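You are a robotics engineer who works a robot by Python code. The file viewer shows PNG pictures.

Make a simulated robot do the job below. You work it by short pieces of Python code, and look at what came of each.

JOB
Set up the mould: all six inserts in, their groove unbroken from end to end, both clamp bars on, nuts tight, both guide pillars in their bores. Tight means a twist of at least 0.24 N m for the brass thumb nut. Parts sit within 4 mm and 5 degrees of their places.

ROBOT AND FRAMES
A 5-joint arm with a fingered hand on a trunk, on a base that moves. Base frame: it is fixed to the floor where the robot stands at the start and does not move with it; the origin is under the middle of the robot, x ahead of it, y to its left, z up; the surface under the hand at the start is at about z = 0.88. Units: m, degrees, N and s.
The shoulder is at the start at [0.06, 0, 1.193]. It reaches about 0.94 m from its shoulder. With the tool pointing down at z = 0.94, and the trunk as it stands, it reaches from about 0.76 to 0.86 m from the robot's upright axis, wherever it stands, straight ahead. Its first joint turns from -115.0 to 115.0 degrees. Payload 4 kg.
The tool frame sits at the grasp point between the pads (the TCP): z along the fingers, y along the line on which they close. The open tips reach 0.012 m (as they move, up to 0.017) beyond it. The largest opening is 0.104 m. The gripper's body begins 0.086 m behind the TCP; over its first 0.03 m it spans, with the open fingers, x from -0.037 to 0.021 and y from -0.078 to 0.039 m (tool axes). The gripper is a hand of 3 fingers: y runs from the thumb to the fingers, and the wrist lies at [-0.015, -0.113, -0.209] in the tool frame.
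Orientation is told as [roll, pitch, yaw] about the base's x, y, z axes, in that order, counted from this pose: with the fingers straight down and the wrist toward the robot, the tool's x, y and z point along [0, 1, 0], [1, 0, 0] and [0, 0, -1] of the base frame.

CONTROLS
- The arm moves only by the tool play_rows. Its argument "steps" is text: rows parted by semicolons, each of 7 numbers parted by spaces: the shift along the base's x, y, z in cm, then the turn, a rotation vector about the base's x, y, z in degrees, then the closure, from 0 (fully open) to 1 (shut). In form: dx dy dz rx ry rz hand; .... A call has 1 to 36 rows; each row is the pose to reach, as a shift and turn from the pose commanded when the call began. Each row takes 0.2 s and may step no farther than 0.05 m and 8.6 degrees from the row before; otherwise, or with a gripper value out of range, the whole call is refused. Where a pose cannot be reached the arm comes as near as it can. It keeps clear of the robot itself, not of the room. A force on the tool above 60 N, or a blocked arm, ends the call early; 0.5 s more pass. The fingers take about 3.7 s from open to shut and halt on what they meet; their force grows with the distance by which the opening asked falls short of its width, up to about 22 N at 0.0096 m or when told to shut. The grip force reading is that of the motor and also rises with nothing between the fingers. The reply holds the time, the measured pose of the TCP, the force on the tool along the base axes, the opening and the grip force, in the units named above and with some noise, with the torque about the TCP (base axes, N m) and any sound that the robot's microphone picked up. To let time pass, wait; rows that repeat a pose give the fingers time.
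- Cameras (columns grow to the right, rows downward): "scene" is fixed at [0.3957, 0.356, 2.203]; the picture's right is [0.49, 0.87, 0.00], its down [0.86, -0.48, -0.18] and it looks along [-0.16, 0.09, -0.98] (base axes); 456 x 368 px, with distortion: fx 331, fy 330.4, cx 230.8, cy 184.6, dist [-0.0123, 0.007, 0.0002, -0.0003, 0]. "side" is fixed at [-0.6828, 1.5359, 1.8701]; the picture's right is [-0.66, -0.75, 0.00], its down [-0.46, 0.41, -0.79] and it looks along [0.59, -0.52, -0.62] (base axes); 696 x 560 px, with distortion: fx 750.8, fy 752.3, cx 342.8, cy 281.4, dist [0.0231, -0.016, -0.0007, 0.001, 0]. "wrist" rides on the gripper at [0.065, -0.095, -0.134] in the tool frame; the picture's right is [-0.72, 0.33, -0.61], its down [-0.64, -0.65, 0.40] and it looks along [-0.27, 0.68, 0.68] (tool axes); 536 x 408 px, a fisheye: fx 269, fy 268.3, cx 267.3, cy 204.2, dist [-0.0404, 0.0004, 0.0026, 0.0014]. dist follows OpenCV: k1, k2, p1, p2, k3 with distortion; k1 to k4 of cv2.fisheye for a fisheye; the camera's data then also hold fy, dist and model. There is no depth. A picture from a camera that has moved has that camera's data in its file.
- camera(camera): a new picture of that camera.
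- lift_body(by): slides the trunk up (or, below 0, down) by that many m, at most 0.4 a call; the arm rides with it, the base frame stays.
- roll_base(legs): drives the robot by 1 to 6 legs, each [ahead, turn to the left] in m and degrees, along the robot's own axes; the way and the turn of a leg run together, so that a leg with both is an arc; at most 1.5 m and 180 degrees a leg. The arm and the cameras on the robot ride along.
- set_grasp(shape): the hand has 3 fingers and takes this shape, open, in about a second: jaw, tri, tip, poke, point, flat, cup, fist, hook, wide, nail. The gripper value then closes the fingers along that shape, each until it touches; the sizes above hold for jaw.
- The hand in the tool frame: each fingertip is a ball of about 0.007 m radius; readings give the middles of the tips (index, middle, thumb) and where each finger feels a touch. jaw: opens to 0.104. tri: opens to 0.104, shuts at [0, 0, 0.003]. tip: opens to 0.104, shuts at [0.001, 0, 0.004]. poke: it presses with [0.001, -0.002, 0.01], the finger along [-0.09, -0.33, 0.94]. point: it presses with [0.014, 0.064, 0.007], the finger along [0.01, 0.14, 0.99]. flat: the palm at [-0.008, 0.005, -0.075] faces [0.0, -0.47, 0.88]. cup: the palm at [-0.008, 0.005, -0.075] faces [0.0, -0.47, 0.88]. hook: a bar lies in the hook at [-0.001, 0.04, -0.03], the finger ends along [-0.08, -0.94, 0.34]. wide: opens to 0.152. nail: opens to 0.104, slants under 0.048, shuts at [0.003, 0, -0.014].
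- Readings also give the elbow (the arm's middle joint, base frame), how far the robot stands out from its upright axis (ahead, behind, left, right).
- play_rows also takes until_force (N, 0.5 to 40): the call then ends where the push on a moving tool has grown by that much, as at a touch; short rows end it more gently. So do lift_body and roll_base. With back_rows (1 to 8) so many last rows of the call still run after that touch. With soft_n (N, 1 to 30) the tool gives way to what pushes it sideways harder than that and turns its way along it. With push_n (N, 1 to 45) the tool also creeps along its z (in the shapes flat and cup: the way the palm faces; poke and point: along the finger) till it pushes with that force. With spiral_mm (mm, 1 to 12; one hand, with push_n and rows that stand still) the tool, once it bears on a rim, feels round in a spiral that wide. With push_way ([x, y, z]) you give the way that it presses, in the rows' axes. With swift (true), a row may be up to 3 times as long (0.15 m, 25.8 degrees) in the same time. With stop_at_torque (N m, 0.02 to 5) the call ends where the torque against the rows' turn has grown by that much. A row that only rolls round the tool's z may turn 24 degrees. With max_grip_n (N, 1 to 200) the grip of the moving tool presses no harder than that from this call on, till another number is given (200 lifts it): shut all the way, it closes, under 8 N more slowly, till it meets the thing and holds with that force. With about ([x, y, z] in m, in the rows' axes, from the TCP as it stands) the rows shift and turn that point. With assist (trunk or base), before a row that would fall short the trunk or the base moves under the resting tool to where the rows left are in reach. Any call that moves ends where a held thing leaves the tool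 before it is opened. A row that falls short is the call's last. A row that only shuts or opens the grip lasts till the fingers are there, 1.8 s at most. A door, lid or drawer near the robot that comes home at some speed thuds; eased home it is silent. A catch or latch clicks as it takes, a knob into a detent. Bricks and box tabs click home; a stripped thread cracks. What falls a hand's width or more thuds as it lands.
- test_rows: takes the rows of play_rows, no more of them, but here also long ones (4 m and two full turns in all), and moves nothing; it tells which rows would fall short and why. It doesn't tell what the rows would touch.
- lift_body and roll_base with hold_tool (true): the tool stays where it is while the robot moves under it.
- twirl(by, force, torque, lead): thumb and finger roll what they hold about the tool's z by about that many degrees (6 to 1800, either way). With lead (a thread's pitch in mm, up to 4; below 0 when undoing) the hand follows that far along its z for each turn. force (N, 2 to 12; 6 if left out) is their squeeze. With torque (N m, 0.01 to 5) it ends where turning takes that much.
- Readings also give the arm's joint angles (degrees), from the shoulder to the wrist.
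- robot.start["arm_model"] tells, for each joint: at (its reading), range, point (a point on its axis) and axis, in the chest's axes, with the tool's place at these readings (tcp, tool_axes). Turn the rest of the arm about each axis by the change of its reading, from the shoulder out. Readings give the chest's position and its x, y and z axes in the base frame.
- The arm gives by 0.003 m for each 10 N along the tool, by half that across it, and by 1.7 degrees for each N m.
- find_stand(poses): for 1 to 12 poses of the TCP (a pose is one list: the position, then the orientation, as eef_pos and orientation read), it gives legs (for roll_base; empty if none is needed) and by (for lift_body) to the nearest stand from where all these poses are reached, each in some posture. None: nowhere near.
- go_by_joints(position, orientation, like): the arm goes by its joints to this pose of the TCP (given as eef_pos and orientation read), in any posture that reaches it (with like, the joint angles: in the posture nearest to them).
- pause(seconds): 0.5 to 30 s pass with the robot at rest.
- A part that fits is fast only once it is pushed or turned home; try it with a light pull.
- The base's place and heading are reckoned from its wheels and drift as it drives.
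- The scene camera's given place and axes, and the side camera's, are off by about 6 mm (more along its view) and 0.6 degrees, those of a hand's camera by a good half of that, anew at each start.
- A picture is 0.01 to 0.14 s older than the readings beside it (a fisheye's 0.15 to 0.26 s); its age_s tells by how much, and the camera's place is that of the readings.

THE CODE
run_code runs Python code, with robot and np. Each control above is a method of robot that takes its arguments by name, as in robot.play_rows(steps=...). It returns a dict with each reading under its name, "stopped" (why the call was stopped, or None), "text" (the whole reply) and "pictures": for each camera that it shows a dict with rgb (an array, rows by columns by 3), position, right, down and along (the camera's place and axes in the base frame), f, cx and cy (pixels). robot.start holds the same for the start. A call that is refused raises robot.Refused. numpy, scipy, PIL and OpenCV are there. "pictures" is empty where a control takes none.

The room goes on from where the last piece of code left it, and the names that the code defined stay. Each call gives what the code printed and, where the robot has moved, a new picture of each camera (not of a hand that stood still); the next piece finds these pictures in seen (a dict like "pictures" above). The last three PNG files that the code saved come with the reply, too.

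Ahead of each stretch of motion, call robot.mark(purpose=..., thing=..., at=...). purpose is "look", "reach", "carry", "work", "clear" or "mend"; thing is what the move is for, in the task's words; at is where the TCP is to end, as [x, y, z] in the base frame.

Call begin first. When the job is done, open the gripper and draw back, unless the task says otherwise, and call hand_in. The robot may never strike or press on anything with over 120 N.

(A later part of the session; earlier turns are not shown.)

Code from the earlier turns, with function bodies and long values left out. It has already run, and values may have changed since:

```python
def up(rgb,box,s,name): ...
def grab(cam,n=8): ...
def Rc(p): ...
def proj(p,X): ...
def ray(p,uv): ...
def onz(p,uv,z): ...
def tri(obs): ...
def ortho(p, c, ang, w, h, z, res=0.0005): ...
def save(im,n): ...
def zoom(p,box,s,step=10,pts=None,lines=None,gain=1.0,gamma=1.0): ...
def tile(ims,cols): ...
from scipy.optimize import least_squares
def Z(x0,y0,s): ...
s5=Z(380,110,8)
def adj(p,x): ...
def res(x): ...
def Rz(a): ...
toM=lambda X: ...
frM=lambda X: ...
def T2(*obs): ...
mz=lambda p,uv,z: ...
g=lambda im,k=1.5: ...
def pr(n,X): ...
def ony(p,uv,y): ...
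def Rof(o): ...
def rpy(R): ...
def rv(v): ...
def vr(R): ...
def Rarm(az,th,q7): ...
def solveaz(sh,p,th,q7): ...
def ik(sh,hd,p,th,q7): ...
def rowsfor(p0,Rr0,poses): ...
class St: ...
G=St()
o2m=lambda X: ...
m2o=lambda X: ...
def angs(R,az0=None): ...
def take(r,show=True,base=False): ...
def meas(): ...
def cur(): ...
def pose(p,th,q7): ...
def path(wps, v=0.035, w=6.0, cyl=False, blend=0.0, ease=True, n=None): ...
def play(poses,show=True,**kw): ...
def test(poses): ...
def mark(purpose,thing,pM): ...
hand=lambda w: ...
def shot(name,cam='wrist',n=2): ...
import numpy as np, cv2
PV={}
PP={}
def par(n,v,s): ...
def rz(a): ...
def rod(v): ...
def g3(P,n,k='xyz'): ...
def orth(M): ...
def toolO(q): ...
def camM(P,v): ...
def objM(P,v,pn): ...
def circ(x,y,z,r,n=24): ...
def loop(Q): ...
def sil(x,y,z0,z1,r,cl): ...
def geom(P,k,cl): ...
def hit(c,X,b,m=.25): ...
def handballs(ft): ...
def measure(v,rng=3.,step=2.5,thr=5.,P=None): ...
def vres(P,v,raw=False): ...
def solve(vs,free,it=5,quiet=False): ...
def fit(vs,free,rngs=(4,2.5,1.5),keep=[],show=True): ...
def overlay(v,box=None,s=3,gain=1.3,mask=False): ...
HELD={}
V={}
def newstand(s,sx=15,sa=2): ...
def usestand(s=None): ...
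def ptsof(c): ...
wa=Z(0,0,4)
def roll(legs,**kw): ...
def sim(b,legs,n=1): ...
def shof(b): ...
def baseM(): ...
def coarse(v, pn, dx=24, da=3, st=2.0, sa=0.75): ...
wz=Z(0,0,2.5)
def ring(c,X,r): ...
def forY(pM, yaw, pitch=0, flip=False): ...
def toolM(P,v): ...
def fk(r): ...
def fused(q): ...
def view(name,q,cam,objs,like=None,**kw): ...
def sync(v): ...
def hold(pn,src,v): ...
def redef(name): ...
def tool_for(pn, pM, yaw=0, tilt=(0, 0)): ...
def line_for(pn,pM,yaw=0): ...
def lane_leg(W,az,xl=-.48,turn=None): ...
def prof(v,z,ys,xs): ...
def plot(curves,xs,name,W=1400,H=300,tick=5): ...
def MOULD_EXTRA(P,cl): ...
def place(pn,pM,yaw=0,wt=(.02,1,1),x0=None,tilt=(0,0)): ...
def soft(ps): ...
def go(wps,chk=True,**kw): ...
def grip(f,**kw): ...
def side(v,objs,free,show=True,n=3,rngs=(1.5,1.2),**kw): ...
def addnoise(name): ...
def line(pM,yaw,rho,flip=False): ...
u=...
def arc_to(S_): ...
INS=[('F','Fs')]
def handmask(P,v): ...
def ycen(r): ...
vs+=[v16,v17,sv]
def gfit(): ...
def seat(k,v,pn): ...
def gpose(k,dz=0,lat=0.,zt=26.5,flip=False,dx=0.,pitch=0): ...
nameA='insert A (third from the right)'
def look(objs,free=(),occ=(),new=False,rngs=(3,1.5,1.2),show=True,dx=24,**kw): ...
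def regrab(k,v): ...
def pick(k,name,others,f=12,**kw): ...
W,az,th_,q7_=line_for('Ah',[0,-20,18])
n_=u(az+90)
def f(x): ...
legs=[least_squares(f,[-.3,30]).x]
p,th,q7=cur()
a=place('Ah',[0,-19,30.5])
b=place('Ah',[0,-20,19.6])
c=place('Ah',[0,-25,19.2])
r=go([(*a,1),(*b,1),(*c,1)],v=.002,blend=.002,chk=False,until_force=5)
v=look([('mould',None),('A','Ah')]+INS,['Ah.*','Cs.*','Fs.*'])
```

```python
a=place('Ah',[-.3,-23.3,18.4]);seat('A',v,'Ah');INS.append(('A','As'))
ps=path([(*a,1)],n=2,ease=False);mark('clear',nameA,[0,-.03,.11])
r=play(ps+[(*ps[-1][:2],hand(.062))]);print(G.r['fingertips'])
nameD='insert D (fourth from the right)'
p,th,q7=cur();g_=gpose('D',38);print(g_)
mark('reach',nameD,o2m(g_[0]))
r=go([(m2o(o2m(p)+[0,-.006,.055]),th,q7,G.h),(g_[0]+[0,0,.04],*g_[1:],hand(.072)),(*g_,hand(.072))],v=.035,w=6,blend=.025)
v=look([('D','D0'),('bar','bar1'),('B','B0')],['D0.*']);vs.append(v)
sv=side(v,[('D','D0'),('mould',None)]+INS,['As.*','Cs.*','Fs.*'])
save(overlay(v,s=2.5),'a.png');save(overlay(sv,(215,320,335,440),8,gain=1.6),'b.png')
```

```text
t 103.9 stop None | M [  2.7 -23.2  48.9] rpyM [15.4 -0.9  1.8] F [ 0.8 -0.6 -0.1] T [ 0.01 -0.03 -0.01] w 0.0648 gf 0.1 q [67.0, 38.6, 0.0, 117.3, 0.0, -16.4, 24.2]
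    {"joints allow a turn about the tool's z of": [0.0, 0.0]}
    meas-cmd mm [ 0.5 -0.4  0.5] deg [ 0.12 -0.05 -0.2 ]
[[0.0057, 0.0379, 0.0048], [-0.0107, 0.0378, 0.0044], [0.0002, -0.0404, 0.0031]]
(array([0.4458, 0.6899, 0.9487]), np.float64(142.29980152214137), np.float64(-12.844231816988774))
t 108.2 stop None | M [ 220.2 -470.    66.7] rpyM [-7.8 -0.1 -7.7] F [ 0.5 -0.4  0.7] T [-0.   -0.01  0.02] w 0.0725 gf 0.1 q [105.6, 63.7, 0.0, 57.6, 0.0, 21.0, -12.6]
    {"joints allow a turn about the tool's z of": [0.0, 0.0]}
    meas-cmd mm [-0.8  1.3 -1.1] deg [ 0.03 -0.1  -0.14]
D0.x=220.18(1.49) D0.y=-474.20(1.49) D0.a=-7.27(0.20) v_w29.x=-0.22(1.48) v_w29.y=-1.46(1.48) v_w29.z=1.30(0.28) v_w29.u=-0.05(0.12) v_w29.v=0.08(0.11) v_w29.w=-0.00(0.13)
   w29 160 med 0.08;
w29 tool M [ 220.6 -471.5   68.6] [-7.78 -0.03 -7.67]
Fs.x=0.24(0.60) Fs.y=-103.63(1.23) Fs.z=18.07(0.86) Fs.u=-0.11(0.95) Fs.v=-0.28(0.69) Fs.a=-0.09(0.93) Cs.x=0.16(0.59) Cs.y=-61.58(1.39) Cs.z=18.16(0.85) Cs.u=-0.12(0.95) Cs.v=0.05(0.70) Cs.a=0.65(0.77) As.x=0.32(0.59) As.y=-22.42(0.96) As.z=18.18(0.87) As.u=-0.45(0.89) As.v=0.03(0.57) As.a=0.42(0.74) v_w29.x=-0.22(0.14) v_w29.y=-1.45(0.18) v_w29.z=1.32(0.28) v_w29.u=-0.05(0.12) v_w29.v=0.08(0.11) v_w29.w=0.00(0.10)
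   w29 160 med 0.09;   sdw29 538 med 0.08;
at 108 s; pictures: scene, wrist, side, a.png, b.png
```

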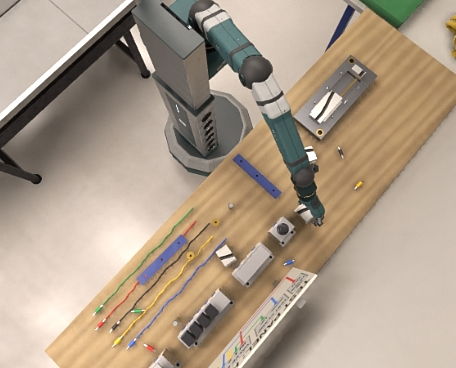

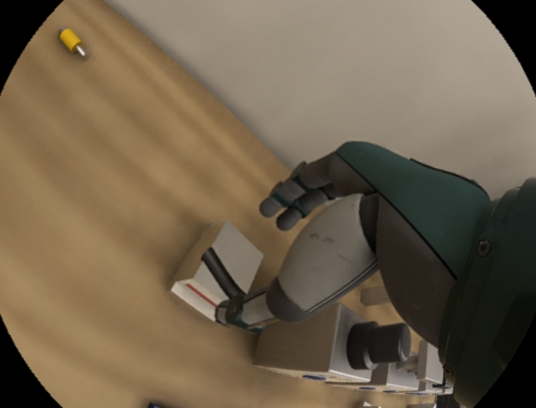

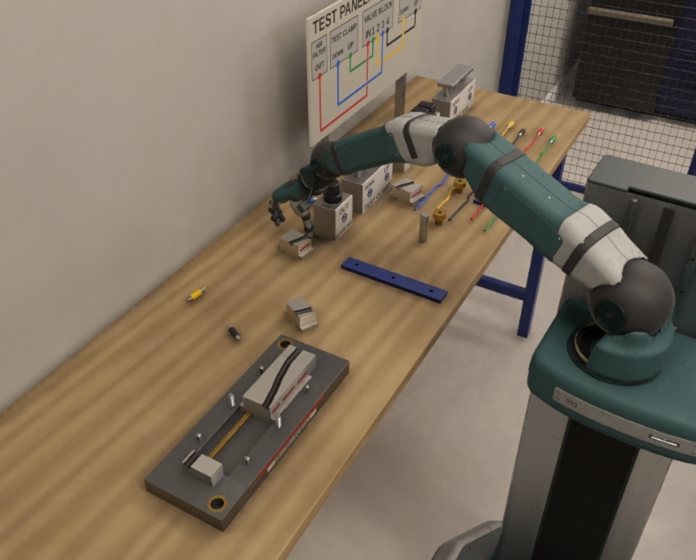

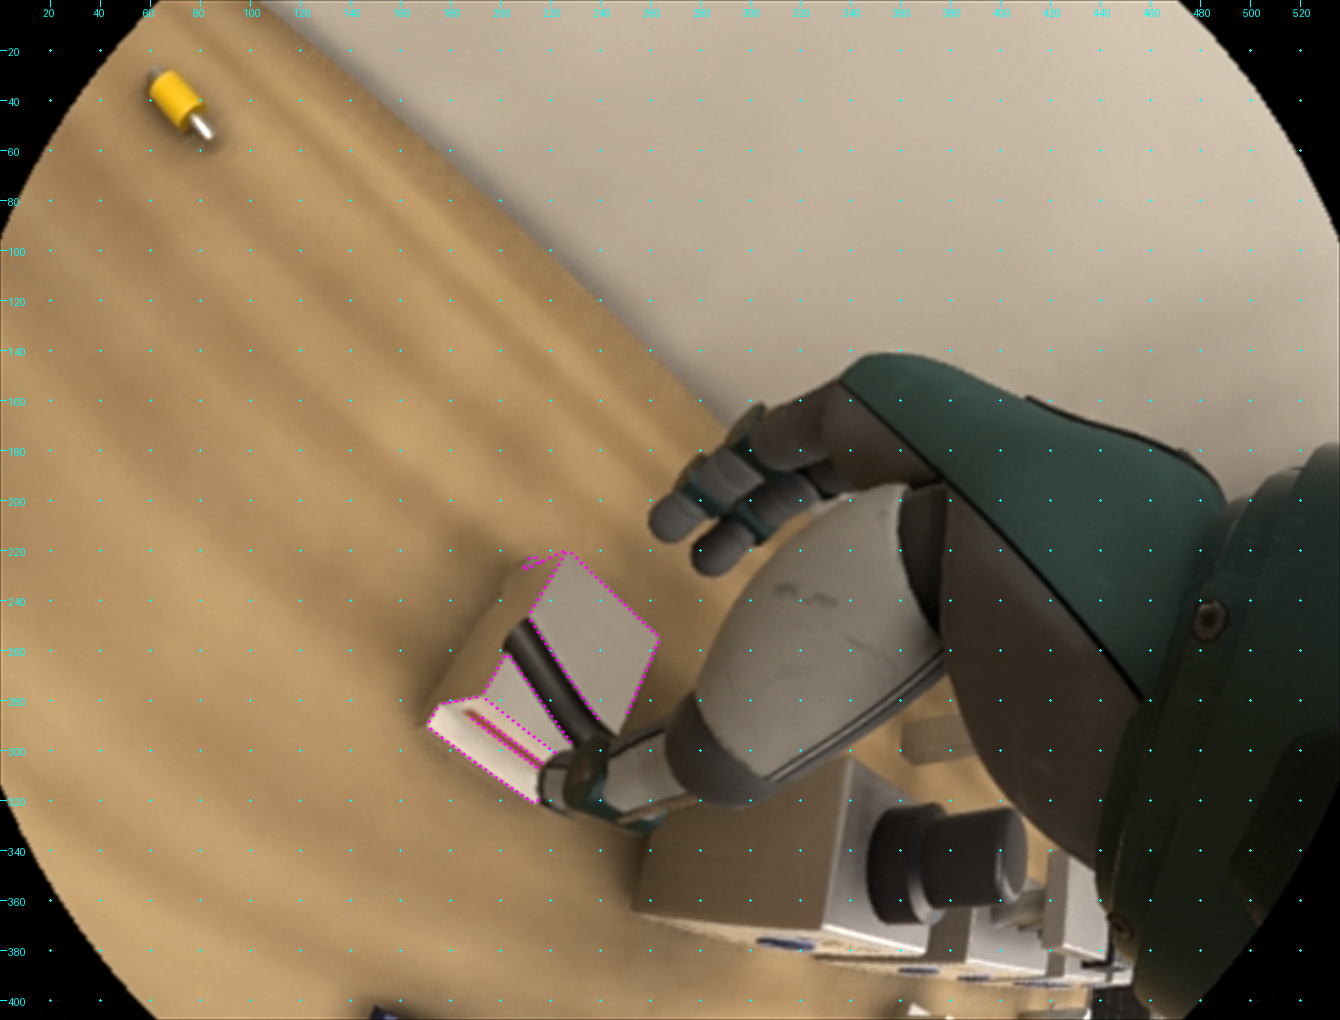

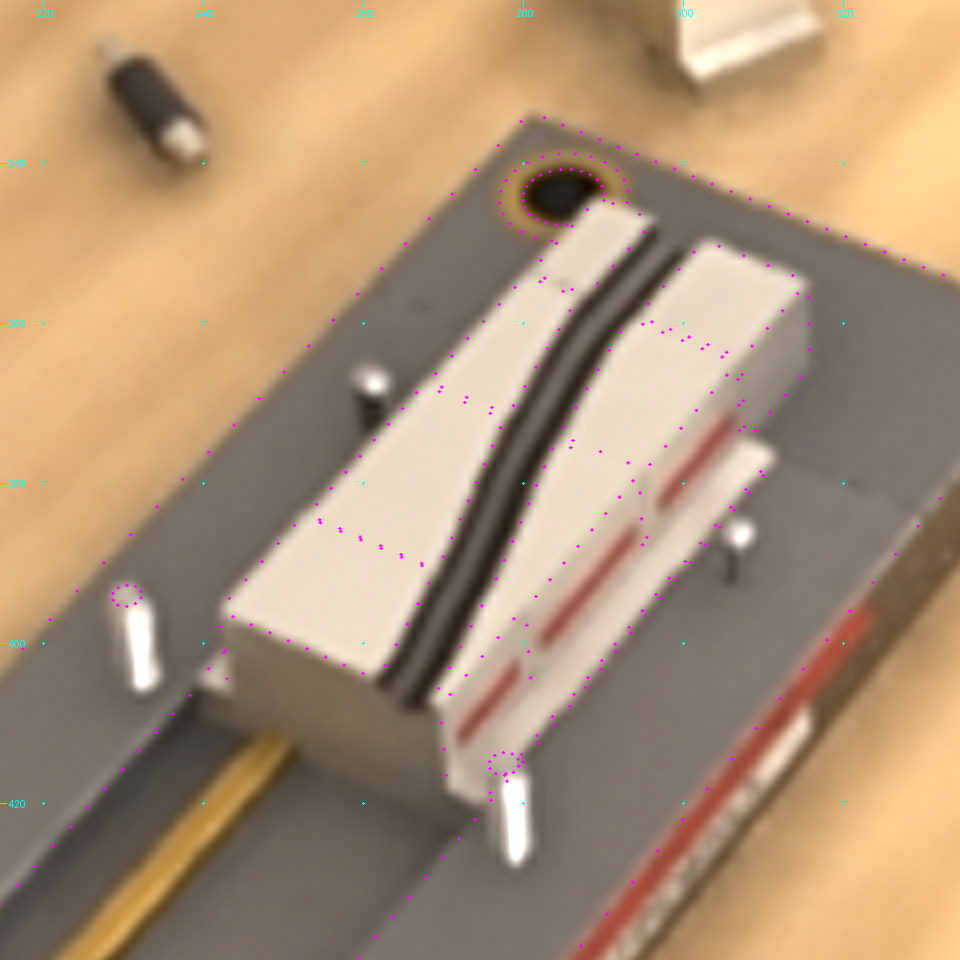

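```python
v=pick('D',nameD,[]);save(overlay(v,(170,180,330,340),5),'a.png')
assert abs(PV['Dh.x']-ycen(G.r))<1.2
def carry(k,name,Y,z=.125,bias=0.):
    pn=k+'h';W,az,_,_=line_for(pn,[0,Y,18]);legs=lane_leg(W,az,xl=-.49);legs[0][0]*=1.02;legs[0][0]+=bias;e=sim(baseM(),legs)[-1];print(az,legs,e)
    d=np.array([0,Y/1000+.004])-shof(e);a=np.degrees(np.arctan2(d[1],d[0]))-legs[0][1]
    p,th,q7=cur();mark('carry',name,[0,Y/1000,.048]);pM=np.r_[o2m(G.sh)[:2]+np.linalg.norm(d)*u(a),z]
    r=go([(p+[0,0,.06],th,q7,1),(m2o(pM),th,q7,1)],v=.03,w=4,blend=.03,cyl=True);print(G.r['fingertips']);assert not r['stopped']
    r=roll(legs);print(G.r['fingertips']);assert not r['stopped']
    v=look([('mould',None),(k,pn)]+INS,[pn+'.*'],new=True,dx=24);print(baseM(),o2m(G.sh));place(pn,[0,Y,18]);print('tilt at place',G.err);return v
v=carry('D',nameD,24);save(overlay(v,s=2.5),'b.png')
```

```text
t 109.9 stop None | M [ 220.2 -472.5   28.4] rpyM [-7.9  0.1 -7.4] F [ 0.6 -0.1 -0.2] T [-0.02 -0.   -0.02] w 0.0725 gf 0.1 q [105.7, 67.9, 0.0, 55.8, 0.0, 18.6, -13.1]
    {"joints allow a turn about the tool's z of": [0.0, 0.0]}
    meas-cmd mm [-0.2 -0.  -1.4] deg [ 0.14  0.13 -0.1 ]
t 111.4 stop None | M [ 220.4 -472.3   28.5] rpyM [-7.9  0.1 -7.4] F [-0.1 -0.1 -0.2] T [-0.    0.02  0.03] w 0.0506 gf 12.6 q [105.7, 67.9, 0.0, 55.9, 0.0, 18.6, -13.1]
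    {'mean force': [0.1, 0.03, -0.06], 'touch': [[0.0058, 0.0268, 0.003], [-0.0122, 0.027, 0.0042], [-0.0004, -0.0289, 0.0025]], "joints allow a turn about the tool's z of": [0.0, 0.0]}
    meas-cmd mm [-0.1  0.2 -1.3] deg [ 0.14  0.13 -0.1 ]
    tips [[0.0053, 0.0316, 0.0031], [-0.0106, 0.033, 0.0039], [-0.0004, -0.0344, 0.0028]]
w30 tool M [ 220.6 -472.8   29.6] [-7.95  0.17 -7.37]
D1.x=219.62(1.06) D1.y=-473.90(1.06) D1.a=-7.27(0.23) v_w30.x=-0.50(1.06) v_w30.y=-0.34(1.06) v_w30.z=0.25(0.25) v_w30.u=-0.02(0.12) v_w30.v=0.10(0.11) v_w30.w=-0.00(0.13)
   w30 107 med 0.17;
[ -0.4017  -1.2294 -29.5698]
-10.53906144917745 [array([0.3654, 1.9566])] [-0.498   0.0582 89.8577]
t 114.6 stop None | M [  -7.9 -353.4  125. ] rpyM [-7.9 -0.3 -2.6] F [-0.3 -0.4 -2.2] T [ 0.01 -0.01  0.  ] w 0.0492 gf 11.5 q [100.8, 22.9, 0.0, 123.9, 0.0, -4.7, -13.0]
    {'touch': [[0.0068, 0.0267, 0.0037], [-0.012, 0.0275, 0.0046], [-0.0002, -0.0287, 0.0028]], "joints allow a turn about the tool's z of": [0.0, 0.0]}
    meas-cmd mm [0.4 1.1 0. ] deg [ 0.18 -0.44 -0.02]
[[0.0061, 0.031, 0.0034], [-0.0122, 0.0316, 0.004], [-0.0004, -0.0344, 0.0028]]
t 116.8 stop None | M [  3.5  32.7 123.3] rpyM [-8.1 -0.2 -0.6] F [ 0.2  0.5 -2.9] T [-0.01 -0.01  0.  ] w 0.0492 gf 11.6 q [100.9, 23.0, 0.0, 123.8, 0.0, -4.7, -13.0]
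    {'touch': [[0.0059, 0.0261, 0.0039], [-0.0128, 0.027, 0.0039], [0.0003, -0.0292, 0.0031]]}
    base M [-0.497  0.064 89.952] shoulder M [-0.497  0.124  0.31 ]
[[0.0061, 0.031, 0.0034], [-0.0122, 0.0316, 0.004], [-0.0004, -0.0344, 0.0028]]
coarse sw31 [  0.49  -2.   -10.     0.  ]
Dh.x=-1.09(0.15) Dh.y=-1.70(0.16) Dh.z=-29.89(0.21) Dh.u=-0.58(0.21) Dh.v=0.04(0.17) Dh.a=0.02(0.14) sw31.x=0.70(0.90) sw31.y=23.37(0.90) sw31.a=-18.72(0.13) sw31.z=0.04(0.28) v_w31.x=-0.01(0.90) v_w31.y=-0.03(0.90) v_w31.z=0.32(0.30) v_w31.u=-0.01(0.03) v_w31.v=0.11(0.07) v_w31.w=-0.00(0.13)
   w31 711 med 0.18;
w31 tool M [  0.5  24.  124.5] [-8.06 -0.12 -0.64]
   held Dh [-0.47 22.24 94.59] [-0.69 -0.26 -0.53]
[-0.4997  0.0552 89.9022] [-0.4996  0.1152  0.3105]
tilt at place [-0.8191  0.0001 -0.0002]
at 117 s; pictures: scene, wrist, side, a.png, b.png
```

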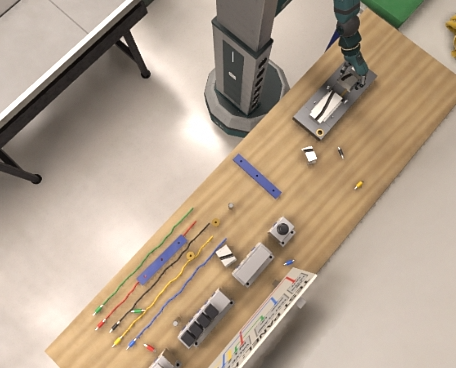

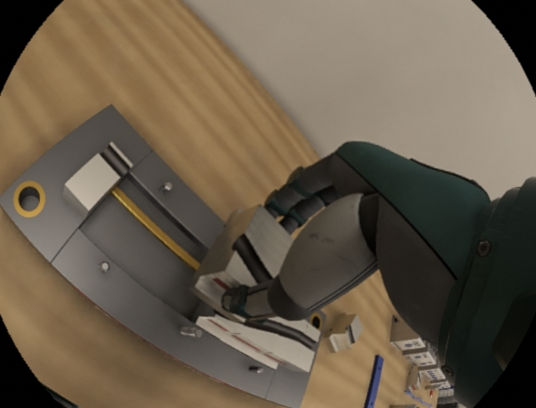

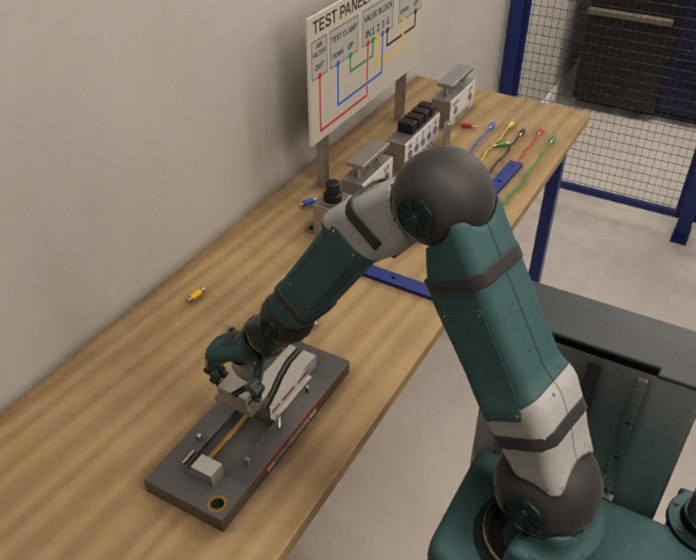

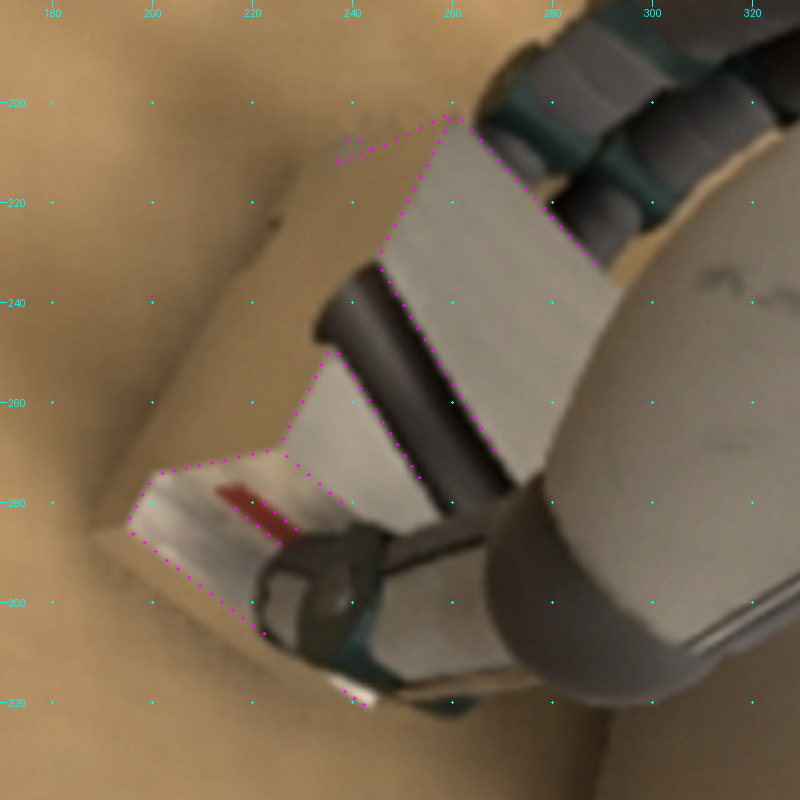

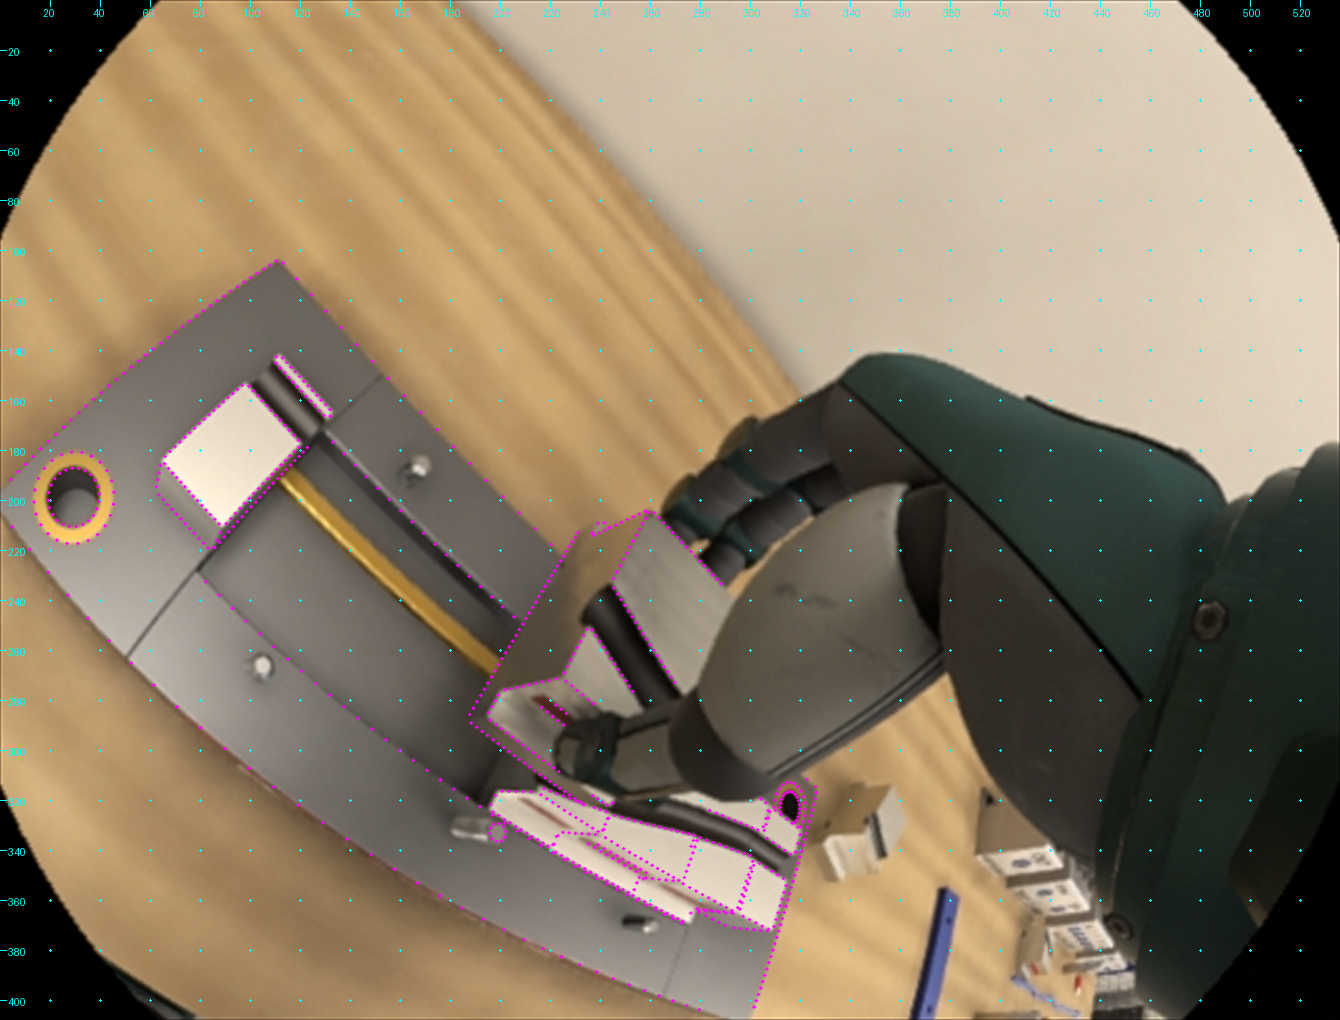

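```python
def keepview(v):
    v['occ']=v.get('occ',[])+[o for o in v['objs'] if o[1] in HELD or (o[1] and o[1].endswith('s'))];v['objs']=[o for o in v['objs'] if o not in v['occ']]
    new=[]
    for k,pn in v['occ']:
        q=pn+'_'+v['name']
        for c in 'xyzuva':
            if pn+'.'+c in PV: par(q+'.'+c,PV[pn+'.'+c],1)
        if pn in HELD: HELD[q]=HELD[pn]
        new.append((k,q))
    v['occ']=new
    if not any(x is v for x in vs): vs.append(v)
for n,ys in(('w13',{'Fs':-102.9}),('sdw13',{'Fs':-102.9}),('w18',{'Fs':-102.9}),('w21',{'Fs':-102.9,'Cs':-29.2}),('w22',{'Fs':-102.9,'Cs':-29.2})):
    keepview(V[n])
    for k,y in ys.items(): PV[f'{k}_{n}.y']=y
keepview(v)
a=place('Dh',[0,26,70]);b=place('Dh',[0,25,33.5])
r=go([(*a,1),(*b,1)],v=.014,blend=.01);print(G.r['fingertips']);assert not r['stopped']
v=look([('mould',None),('D','Dh')]+INS,['Dh.*'],show=False)
a=place('Dh',[0,25,30]);b=place('Dh',[0,24.5,18])
r=go([(*a,1),(*b,1)],v=.0025,w=2,blend=.002,chk=False,until_force=5);print(G.r['fingertips'])
v=look([('mould',None),('D','Dh')]+INS,['Dh.*'],show=False)
if objM(PV,v,'Dh')[0][2]<20:
    seat('D',v,'Dh');INS.append(('D','Ds'));mark('clear',nameD,[0,.025,.13])
    r=play([(*G.cmd,hand(.061))]);print(G.r['fingertips'])
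    v=look([('mould',None)]+INS,['Ds.*'],inhand='Ds')
```

```text
t 119.2 stop None | M [-0.2 24.3 63.7] rpyM [-8.1 -0.1 -0.2] F [-0.3  0.2 -2.6] T [-0.01  0.01  0.01] w 0.0492 gf 11.8 q [100.6, 32.0, 0.0, 123.6, 0.0, -13.5, -13.2]
    {'touch': [[0.0068, 0.0276, 0.0043], [-0.0113, 0.0273, 0.0039], [0.0004, -0.0292, 0.0029]], "joints allow a turn about the tool's z of": [0.0, 0.0]}
    meas-cmd mm [-0.5 -2.7  0.3] deg [ 0.09 -0.22 -0.11]
[[0.0061, 0.031, 0.0034], [-0.0122, 0.0316, 0.004], [-0.0004, -0.0344, 0.0028]]
w32 tool M [ 0.9 27.9 63.6] [-8.03 -0.12 -0.09]
   held Dh [-0.25 26.26 33.81] [-0.67 -0.11  0.04]
t 121.4 stop None | M [ 1.4 22.7 48.2] rpyM [-8.3  0.2 -0.1] F [-0.4 -0.7 -1.7] T [ 0.06 -0.01 -0.02] w 0.0491 gf 11.5 q [100.7, 34.5, 0.0, 122.8, 0.0, -14.9, -13.5]
    {'touch': [[0.0059, 0.0272, 0.0041], [-0.0115, 0.0275, 0.0039], [-0.0004, -0.0297, 0.0027]], "joints allow a turn about the tool's z of": [0.0, 0.0]}
    meas-cmd mm [ 1.3 -3.2  0.4] deg [-0.28  0.13  0.01]
[[0.0061, 0.031, 0.0034], [-0.0114, 0.0313, 0.0031], [-0.0004, -0.0344, 0.0028]]
w33 tool M [ 1.6 25.9 48.7] [-8.17  0.19 -0.02]
   held Dh [ 0.45 24.17 18.9 ] [-1.06  0.51 -0.05]
t 122.5 stop None | M [ 1.5 22.7 48.2] rpyM [-8.3  0.2 -0. ] F [-0.5  0.5  0.7] T [ 0.04 -0.01 -0.01] w 0.0624 gf 0.1 q [100.7, 34.5, 0.0, 122.8, 0.0, -14.9, -13.6]
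    {'mean force': [-0.11, 0.12, -0.61], "joints allow a turn about the tool's z of": [0.0, 0.0]}
    meas-cmd mm [ 0.9 -3.1 -0.5] deg [-0.13 -0.04 -0.01]
[[0.0055, 0.0379, 0.0041], [-0.0114, 0.0377, 0.0046], [0.0001, -0.0392, 0.0032]]
Ds.x=0.59(0.24) Ds.y=25.34(0.25) Ds.z=17.78(0.25) Ds.u=0.39(0.27) Ds.v=-0.47(0.20) Ds.a=0.39(0.17) v_w34.x=-0.31(0.05) v_w34.y=2.93(0.13) v_w34.z=0.13(0.09) v_w34.u=0.05(0.04) v_w34.v=0.02(0.06) v_w34.w=0.01(0.03)
   w34 421 med 0.18;
w34 tool M [ 1.5 26.3 48.1] [-8.2   0.18  0.01]
at 123 s; pictures: scene, wrist, side
```

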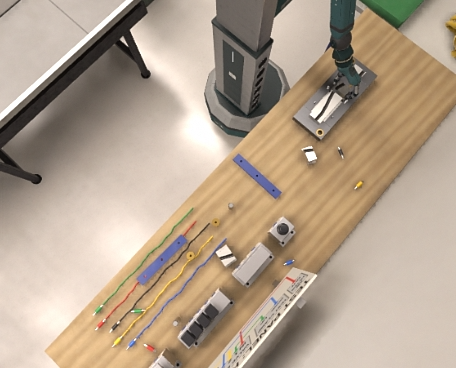

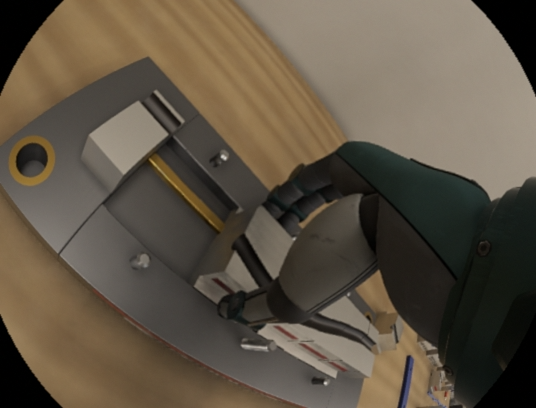

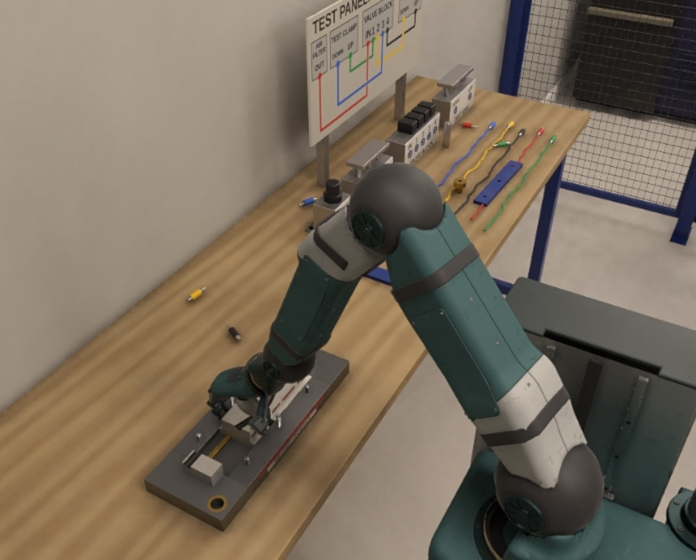

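```python
keepview(v)
def toolortho(sv,x=7,res=.2,gain=2.):
    p,R=toolM(PV,sv);c=camM(PV,sv);ys=np.arange(-70,80,res);zs=np.arange(-100,40,res);Y,Zz=np.meshgrid(ys,zs)
    m=proj(c,p+np.stack([x+0*Y,Y,Zz],-1)@R.T).astype(np.float32);im=g(cv2.remap(c['rgb'],m[...,0],m[...,1],cv2.INTER_CUBIC),gain)
    for y in range(-60,80,10):
        for z in range(-90,40,10): cv2.circle(im,(int((y+70)/res),int((z+100)/res)),1,(0,255,255),-1)
        cv2.putText(im,str(y),(int((y+70)/res)-8,12),0,.4,(0,255,255))
    for z in range(-90,40,10): cv2.putText(im,str(z),(2,int((z+100)/res)+4),0,.4,(0,255,255))
    for t in np.array(sv['pic']['r']['fingertips'])[[0,2]]*1000: cv2.circle(im,(int((t[1]+70)/res),int((t[2]+100)/res)),int(7/res),(255,0,255),1)
    return im
print(V['sdw13']['pic']['r']['fingertips'],V['sdw29']['pic']['r']['fingertips'])
save(tile([toolortho(V['sdw13'],9),toolortho(V['sdw27'],9),toolortho(V['sdw29'],9),toolortho(V['sd6'],9)],2),'a.png')
c1_=camM(PV,V['w1']);c2_=camM(PV,V['w2']);cs=camM(PV,V['sd0'])
print(tri([(c1_,wa(768,479)),(c2_,wz(462,52)),(cs,s5(103,378))]),tri([(c1_,wa(820,347)),(cs,s5(76,264))]),g3(PV,'lm_UP'),g3(PV,'E0','xya'))
```

```text
[[0.0064, 0.0379, 0.0041], [-0.012, 0.0397, 0.0042], [-0.0009, -0.04, 0.0028]] [[0.006, 0.0423, 0.0045], [-0.011, 0.0426, 0.0038], [-0.0008, -0.0434, 0.0034]]
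(array([ 161.1305, -838.0591,   81.3261]), [array([-0.6,  0.8]), array([-0. , -0.3]), array([-0.2, -0.3])]) (array([ 165.9221, -826.6988,  123.545 ]), [array([ 0.2, -0.2]), array([0. , 0.1])]) [ 159.343  -804.0936   42.9563] [ 100.7174 -804.6107  -12.4031]
at 123 s; pictures: a.png
```

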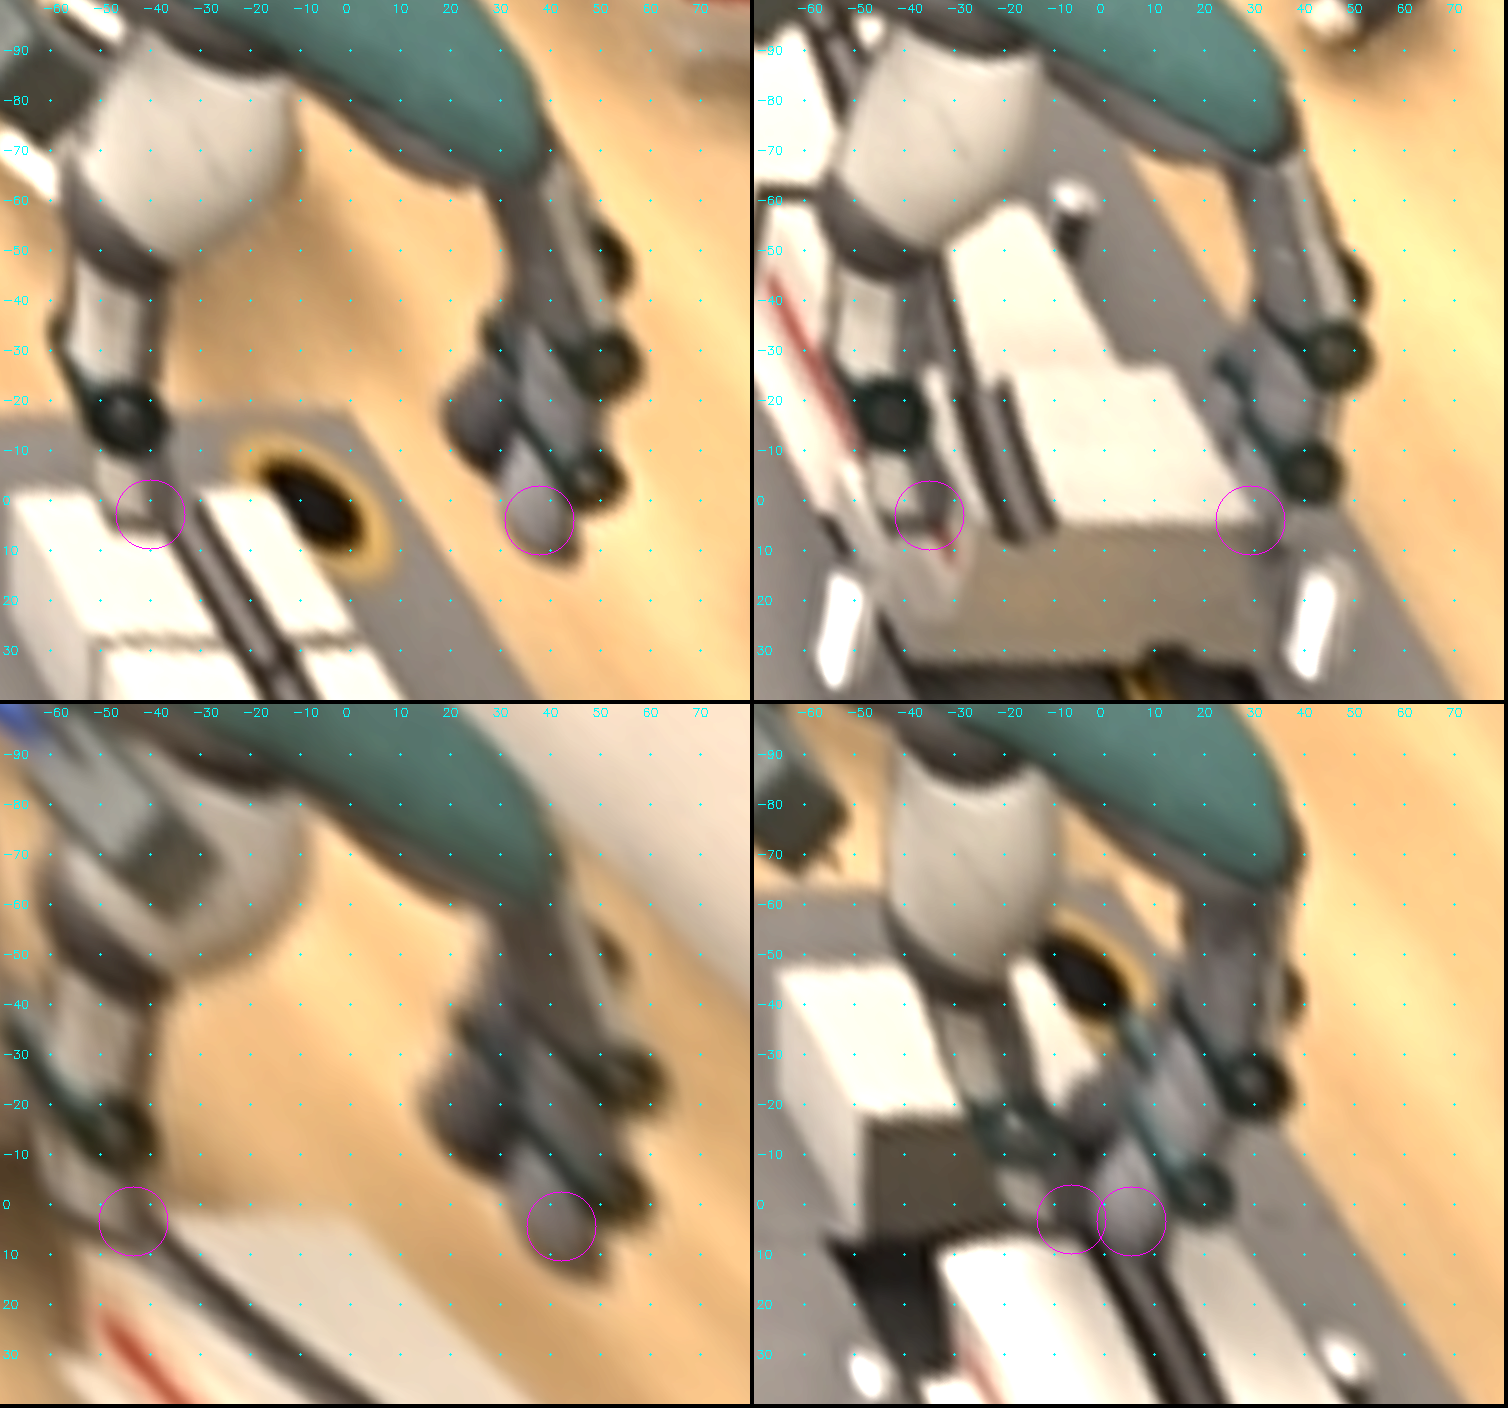

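```python
nameE='insert E (second from the left)'
p,th,q7=cur();r=go([(p+[0,0,.035],th,q7,G.h),(p+[0,0,.075],139,0,hand(.066))],v=.015,w=5,blend=.01)
W,az,_,_=line([.1,-.8046,.03],-12.4,-1);legs=lane_leg(W,az,xl=-.49);legs[0][0]*=1.02;print(legs)
mark('reach',nameE,[.1,-.805,.03]);r=roll(legs)
NEAR=[('nut','nut1'),('pillar','pil1'),('nut','nut2'),('bar','bar2'),('bar','bar1')]
v=look([('E','E0')]+NEAR,new=True,dx=30);print(baseM(),o2m(G.sh));vs.append(v)
g_=gpose('E',36,dx=-5,pitch=4,zt=26);print(g_)
r=go([(*g_,G.h)],v=.02,w=5)
v=look([('E','E0')]+NEAR,[]);vs.append(v)
save(overlay(v,s=2.5),'a.png')
```

```text
t 124.6 stop None | M [ -0.2  24.3 123.7] rpyM [  0.1  -3.9 -11.7] F [-0.3 -0.6  0.1] T [ 0.01  0.02 -0.03] w 0.0669 gf 0.2 q [101.7, 22.9, 0.0, 126.4, 0.0, -10.1, 0.0]
    {"joints allow a turn about the tool's z of": [0.0, 0.0]}
    meas-cmd mm [-1.  -2.4  0.6] deg [ 0.09  0.11 -0.16]
[array([-0.8013,  0.3992])]
t 129.0 stop None | M [  12.6 -759.   122.6] rpyM [-0.  -3.9 -9.5] F [ 0.  -0.2  0. ] T [ 0.01  0.02 -0.03] w 0.0669 gf 0.0 q [101.7, 22.9, 0.0, 126.4, 0.0, -10.1, 0.0]
    base M [-0.488 -0.748 92.112] shoulder M [-0.49  -0.688  0.313]
coarse sw35 [0.53 2.   2.   0.  ]
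sw35.x=13.93(0.91) sw35.y=-756.96(0.91) sw35.a=-18.89(0.13) sw35.z=-0.04(0.28) v_w35.x=0.00(0.90) v_w35.y=0.01(0.90) v_w35.z=-0.38(0.30) v_w35.u=0.08(0.04) v_w35.v=-0.00(0.06) v_w35.w=-0.00(0.13)
   w35 308 med 0.08;
w35 tool M [  14.1 -756.   123.1] [ 0.07 -3.91 -9.74]
[-0.4868 -0.7444 91.9474] [-0.4888 -0.6844  0.3128]
(array([0.4333, 0.3445, 0.9462]), np.float64(138.99871535986057), np.float64(-0.5294042985868932))
t 131.3 stop None | M [  96.7 -802.4   66.2] rpyM [ -0.1  -4.  -12.6] F [-0.4 -0.2 -0.2] T [-0.    0.02 -0.01] w 0.0669 gf 0.1 q [104.7, 40.2, 0.0, 107.4, 0.0, -8.5, -0.2]
    {"joints allow a turn about the tool's z of": [0.0, 0.0]}
    meas-cmd mm [0.8 0.2 0.8] deg [ 0.25  0.03 -0.17]
v_w36.x=-0.26(0.10) v_w36.y=1.45(0.09) v_w36.z=-0.45(0.12) v_w36.u=0.01(0.10) v_w36.v=-0.05(0.10) v_w36.w=-0.04(0.04)
   w36 189 med 0.08;
w36 tool M [  96.8 -801.2   66.3] [ -0.14  -3.99 -12.64]
at 131 s; pictures: scene, wrist, side, a.png
```

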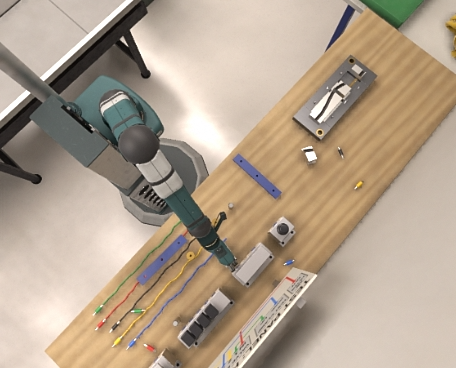

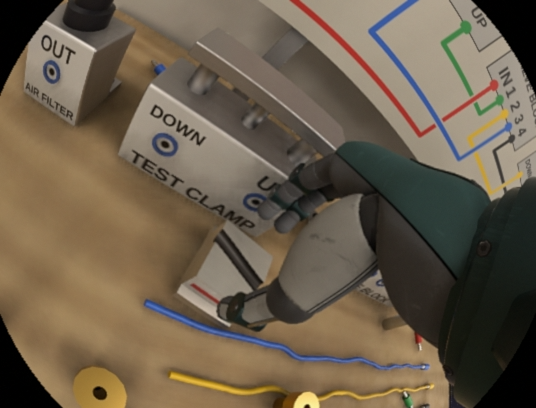

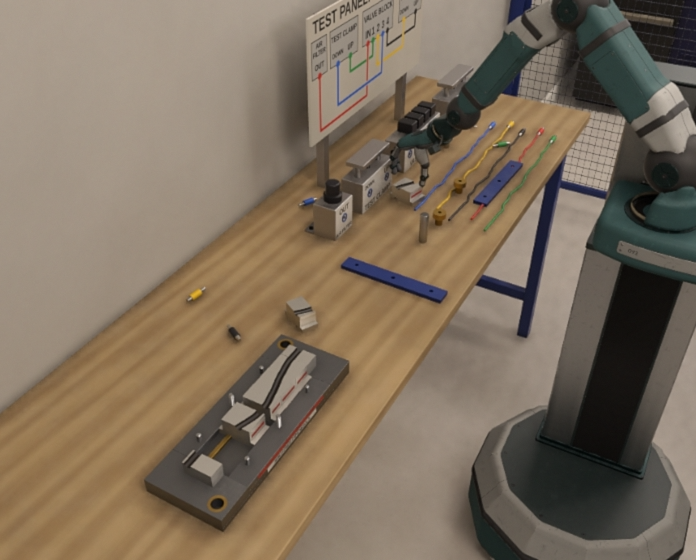

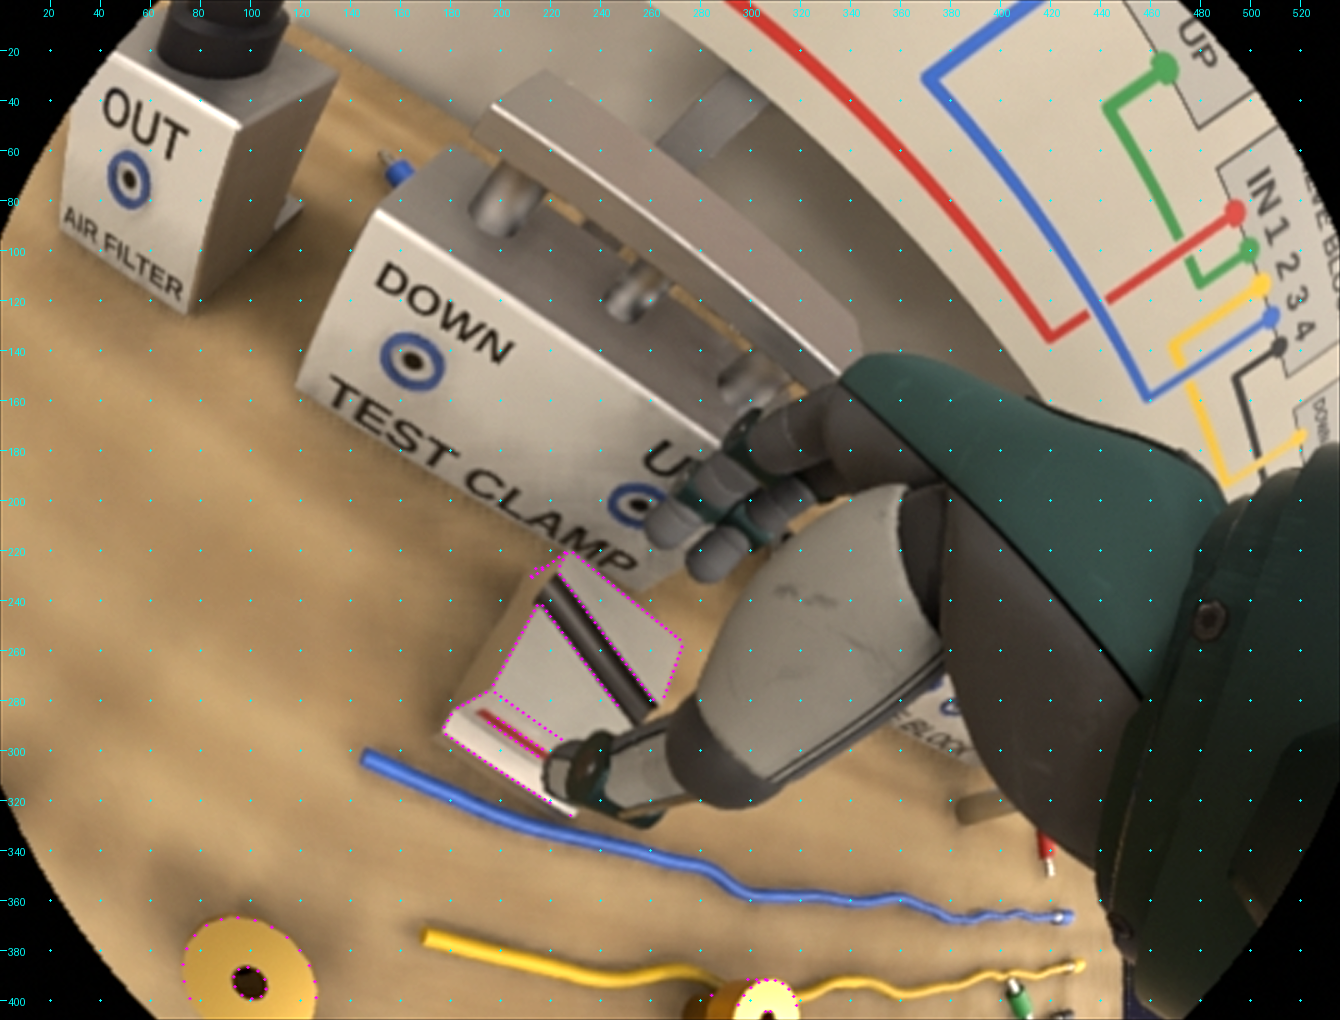

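```python
print(G.r['fingertips'])
def pick(k,name,others,f=12,uf=None,**kw):
    g_=gpose(k,**kw);mark('reach',name,o2m(g_[0]))
    r=go([(g_[0]+[0,0,.024],*g_[1:],G.h),(*g_,G.h)],v=.005 if uf else .012,blend=.006,**({'until_force':uf} if uf else {}));assert not r['stopped']
    r=grip(f);t=G.r.get('touch');assert t and all(x is not None for x in t),t
    for c in 'xya': par(f'{k}1.{c}',PV[f'{k}0.{c}'],1.5)
    v=look([(k,k+'1')]+others,[k+'1.*'],inhand=k+'1',show=False);regrab(k,v);return v
v=pick('E',nameE,NEAR,uf=3,dx=-1.5,pitch=4,zt=26);save(overlay(v,(170,180,330,340),5),'a.png')
assert abs(PV['Eh.x']-ycen(G.r))<1.5
v=carry('E',nameE,63);save(overlay(v,s=2.5),'b.png')
```

```text
[[0.0059, 0.0396, 0.0041], [-0.0104, 0.0399, 0.004], [-0.0001, -0.0413, 0.0035]]
t 133.8 stop None | M [  99.3 -804.8   29.3] rpyM [ -0.5  -4.  -12.2] F [0.2 0.5 0.4] T [-0.    0.02  0.01] w 0.0669 gf 0.0 q [104.8, 45.4, 0.0, 105.8, 0.0, -12.1, -0.7]
    {"joints allow a turn about the tool's z of": [0.0, 0.0]}
    meas-cmd mm [ 0.5 -1.6 -0.1] deg [-0.16 -0.02  0.2 ]
t 135.1 stop None | M [  99.1 -804.6   28.9] rpyM [ -0.5  -3.8 -12.3] F [0.4 0.7 0.9] T [0.02 0.03 0.  ] w 0.0516 gf 11.8 q [104.8, 45.5, 0.0, 105.7, 0.0, -12.0, -0.7]
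    {'mean force': [0.11, -0.22, -0.03], 'touch': [[0.0066, 0.0292, 0.0027], [-0.0107, 0.0293, 0.0024], [0.0006, -0.0262, 0.0033]], "joints allow a turn about the tool's z of": [0.0, 0.0]}
    meas-cmd mm [ 0.3 -1.5 -0.5] deg [-0.19  0.18  0.1 ]
    tips [[0.0061, 0.034, 0.0037], [-0.0112, 0.0347, 0.0032], [0.0002, -0.032, 0.0025]]
w37 tool M [  98.9 -802.3   29. ] [ -0.41  -3.81 -12.29]
E1.x=99.60(0.18) E1.y=-804.34(0.19) E1.a=-12.63(0.16) v_w37.x=0.34(0.09) v_w37.y=1.64(0.16) v_w37.z=-0.23(0.18) v_w37.u=0.03(0.10) v_w37.v=-0.01(0.10) v_w37.w=-0.01(0.06)
   w37 168 med 0.17;
[  1.1101  -1.7751 -28.9677]
-0.1760845285154186 [array([ 0.7511, -2.2076])] [-0.4976  0.0062 89.7344]
t 137.8 stop None | M [   7.8 -666.9  123.7] rpyM [-0.6 -3.9  1.4] F [-0.7 -0.1 -3.1] T [0.   0.01 0.02] w 0.0503 gf 11.3 q [91.4, 21.5, 0.0, 128.6, 0.0, -11.2, -1.0]
    {'touch': [[0.0062, 0.0286, 0.0028], [-0.0107, 0.0281, 0.0024], [0.0, -0.0278, 0.0029]], "joints allow a turn about the tool's z of": [0.0, 0.0]}
    meas-cmd mm [ 0.4 -2.2 -1.3] deg [-0.14 -0.15  0.3 ]
[[0.0056, 0.0329, 0.0039], [-0.0111, 0.0329, 0.0044], [0.0002, -0.032, 0.0025]]
t 141.9 stop None | M [ -4.5  68.7 124.1] rpyM [-0.6 -4.  -0.2] F [-0.2 -0.3 -2.8] T [0.02 0.05 0.  ] w 0.0503 gf 11.7 q [91.4, 21.5, 0.0, 128.6, 0.0, -11.2, -1.0]
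    {'touch': [[0.006, 0.0289, 0.0028], [-0.0113, 0.0275, 0.0027], [0.0006, -0.0289, 0.0033]]}
    base M [-0.502  0.    90.532] shoulder M [-0.502  0.06   0.311]
[[0.0056, 0.0329, 0.0039], [-0.0111, 0.0329, 0.0044], [0.0002, -0.032, 0.0025]]
coarse sw38 [ 0.49  0.   -2.   -0.75]
Eh.x=0.69(0.15) Eh.y=-1.35(0.13) Eh.z=-29.36(0.17) Eh.u=0.92(0.18) Eh.v=-0.50(0.17) Eh.a=-0.18(0.13) sw38.x=-4.67(0.91) sw38.y=67.53(0.90) sw38.a=-19.15(0.13) sw38.z=-0.03(0.28) v_w38.x=-0.00(0.90) v_w38.y=-0.00(0.90) v_w38.z=-0.28(0.30) v_w38.u=-0.04(0.04) v_w38.v=0.05(0.07) v_w38.w=-0.00(0.13)
   w38 771 med 0.17;
w38 tool M [ -5.   67.1 123.8] [-0.69 -4.   -0.39]
   held Eh [-4.22 65.58 94.43] [ 0.65 -0.7  -0.92]
[-0.502   0.0016 90.2704] [-0.5023  0.0616  0.3113]
tilt at place [-0.1084  0.     -0.    ]
at 142 s; pictures: scene, wrist, side, a.png, b.png
```

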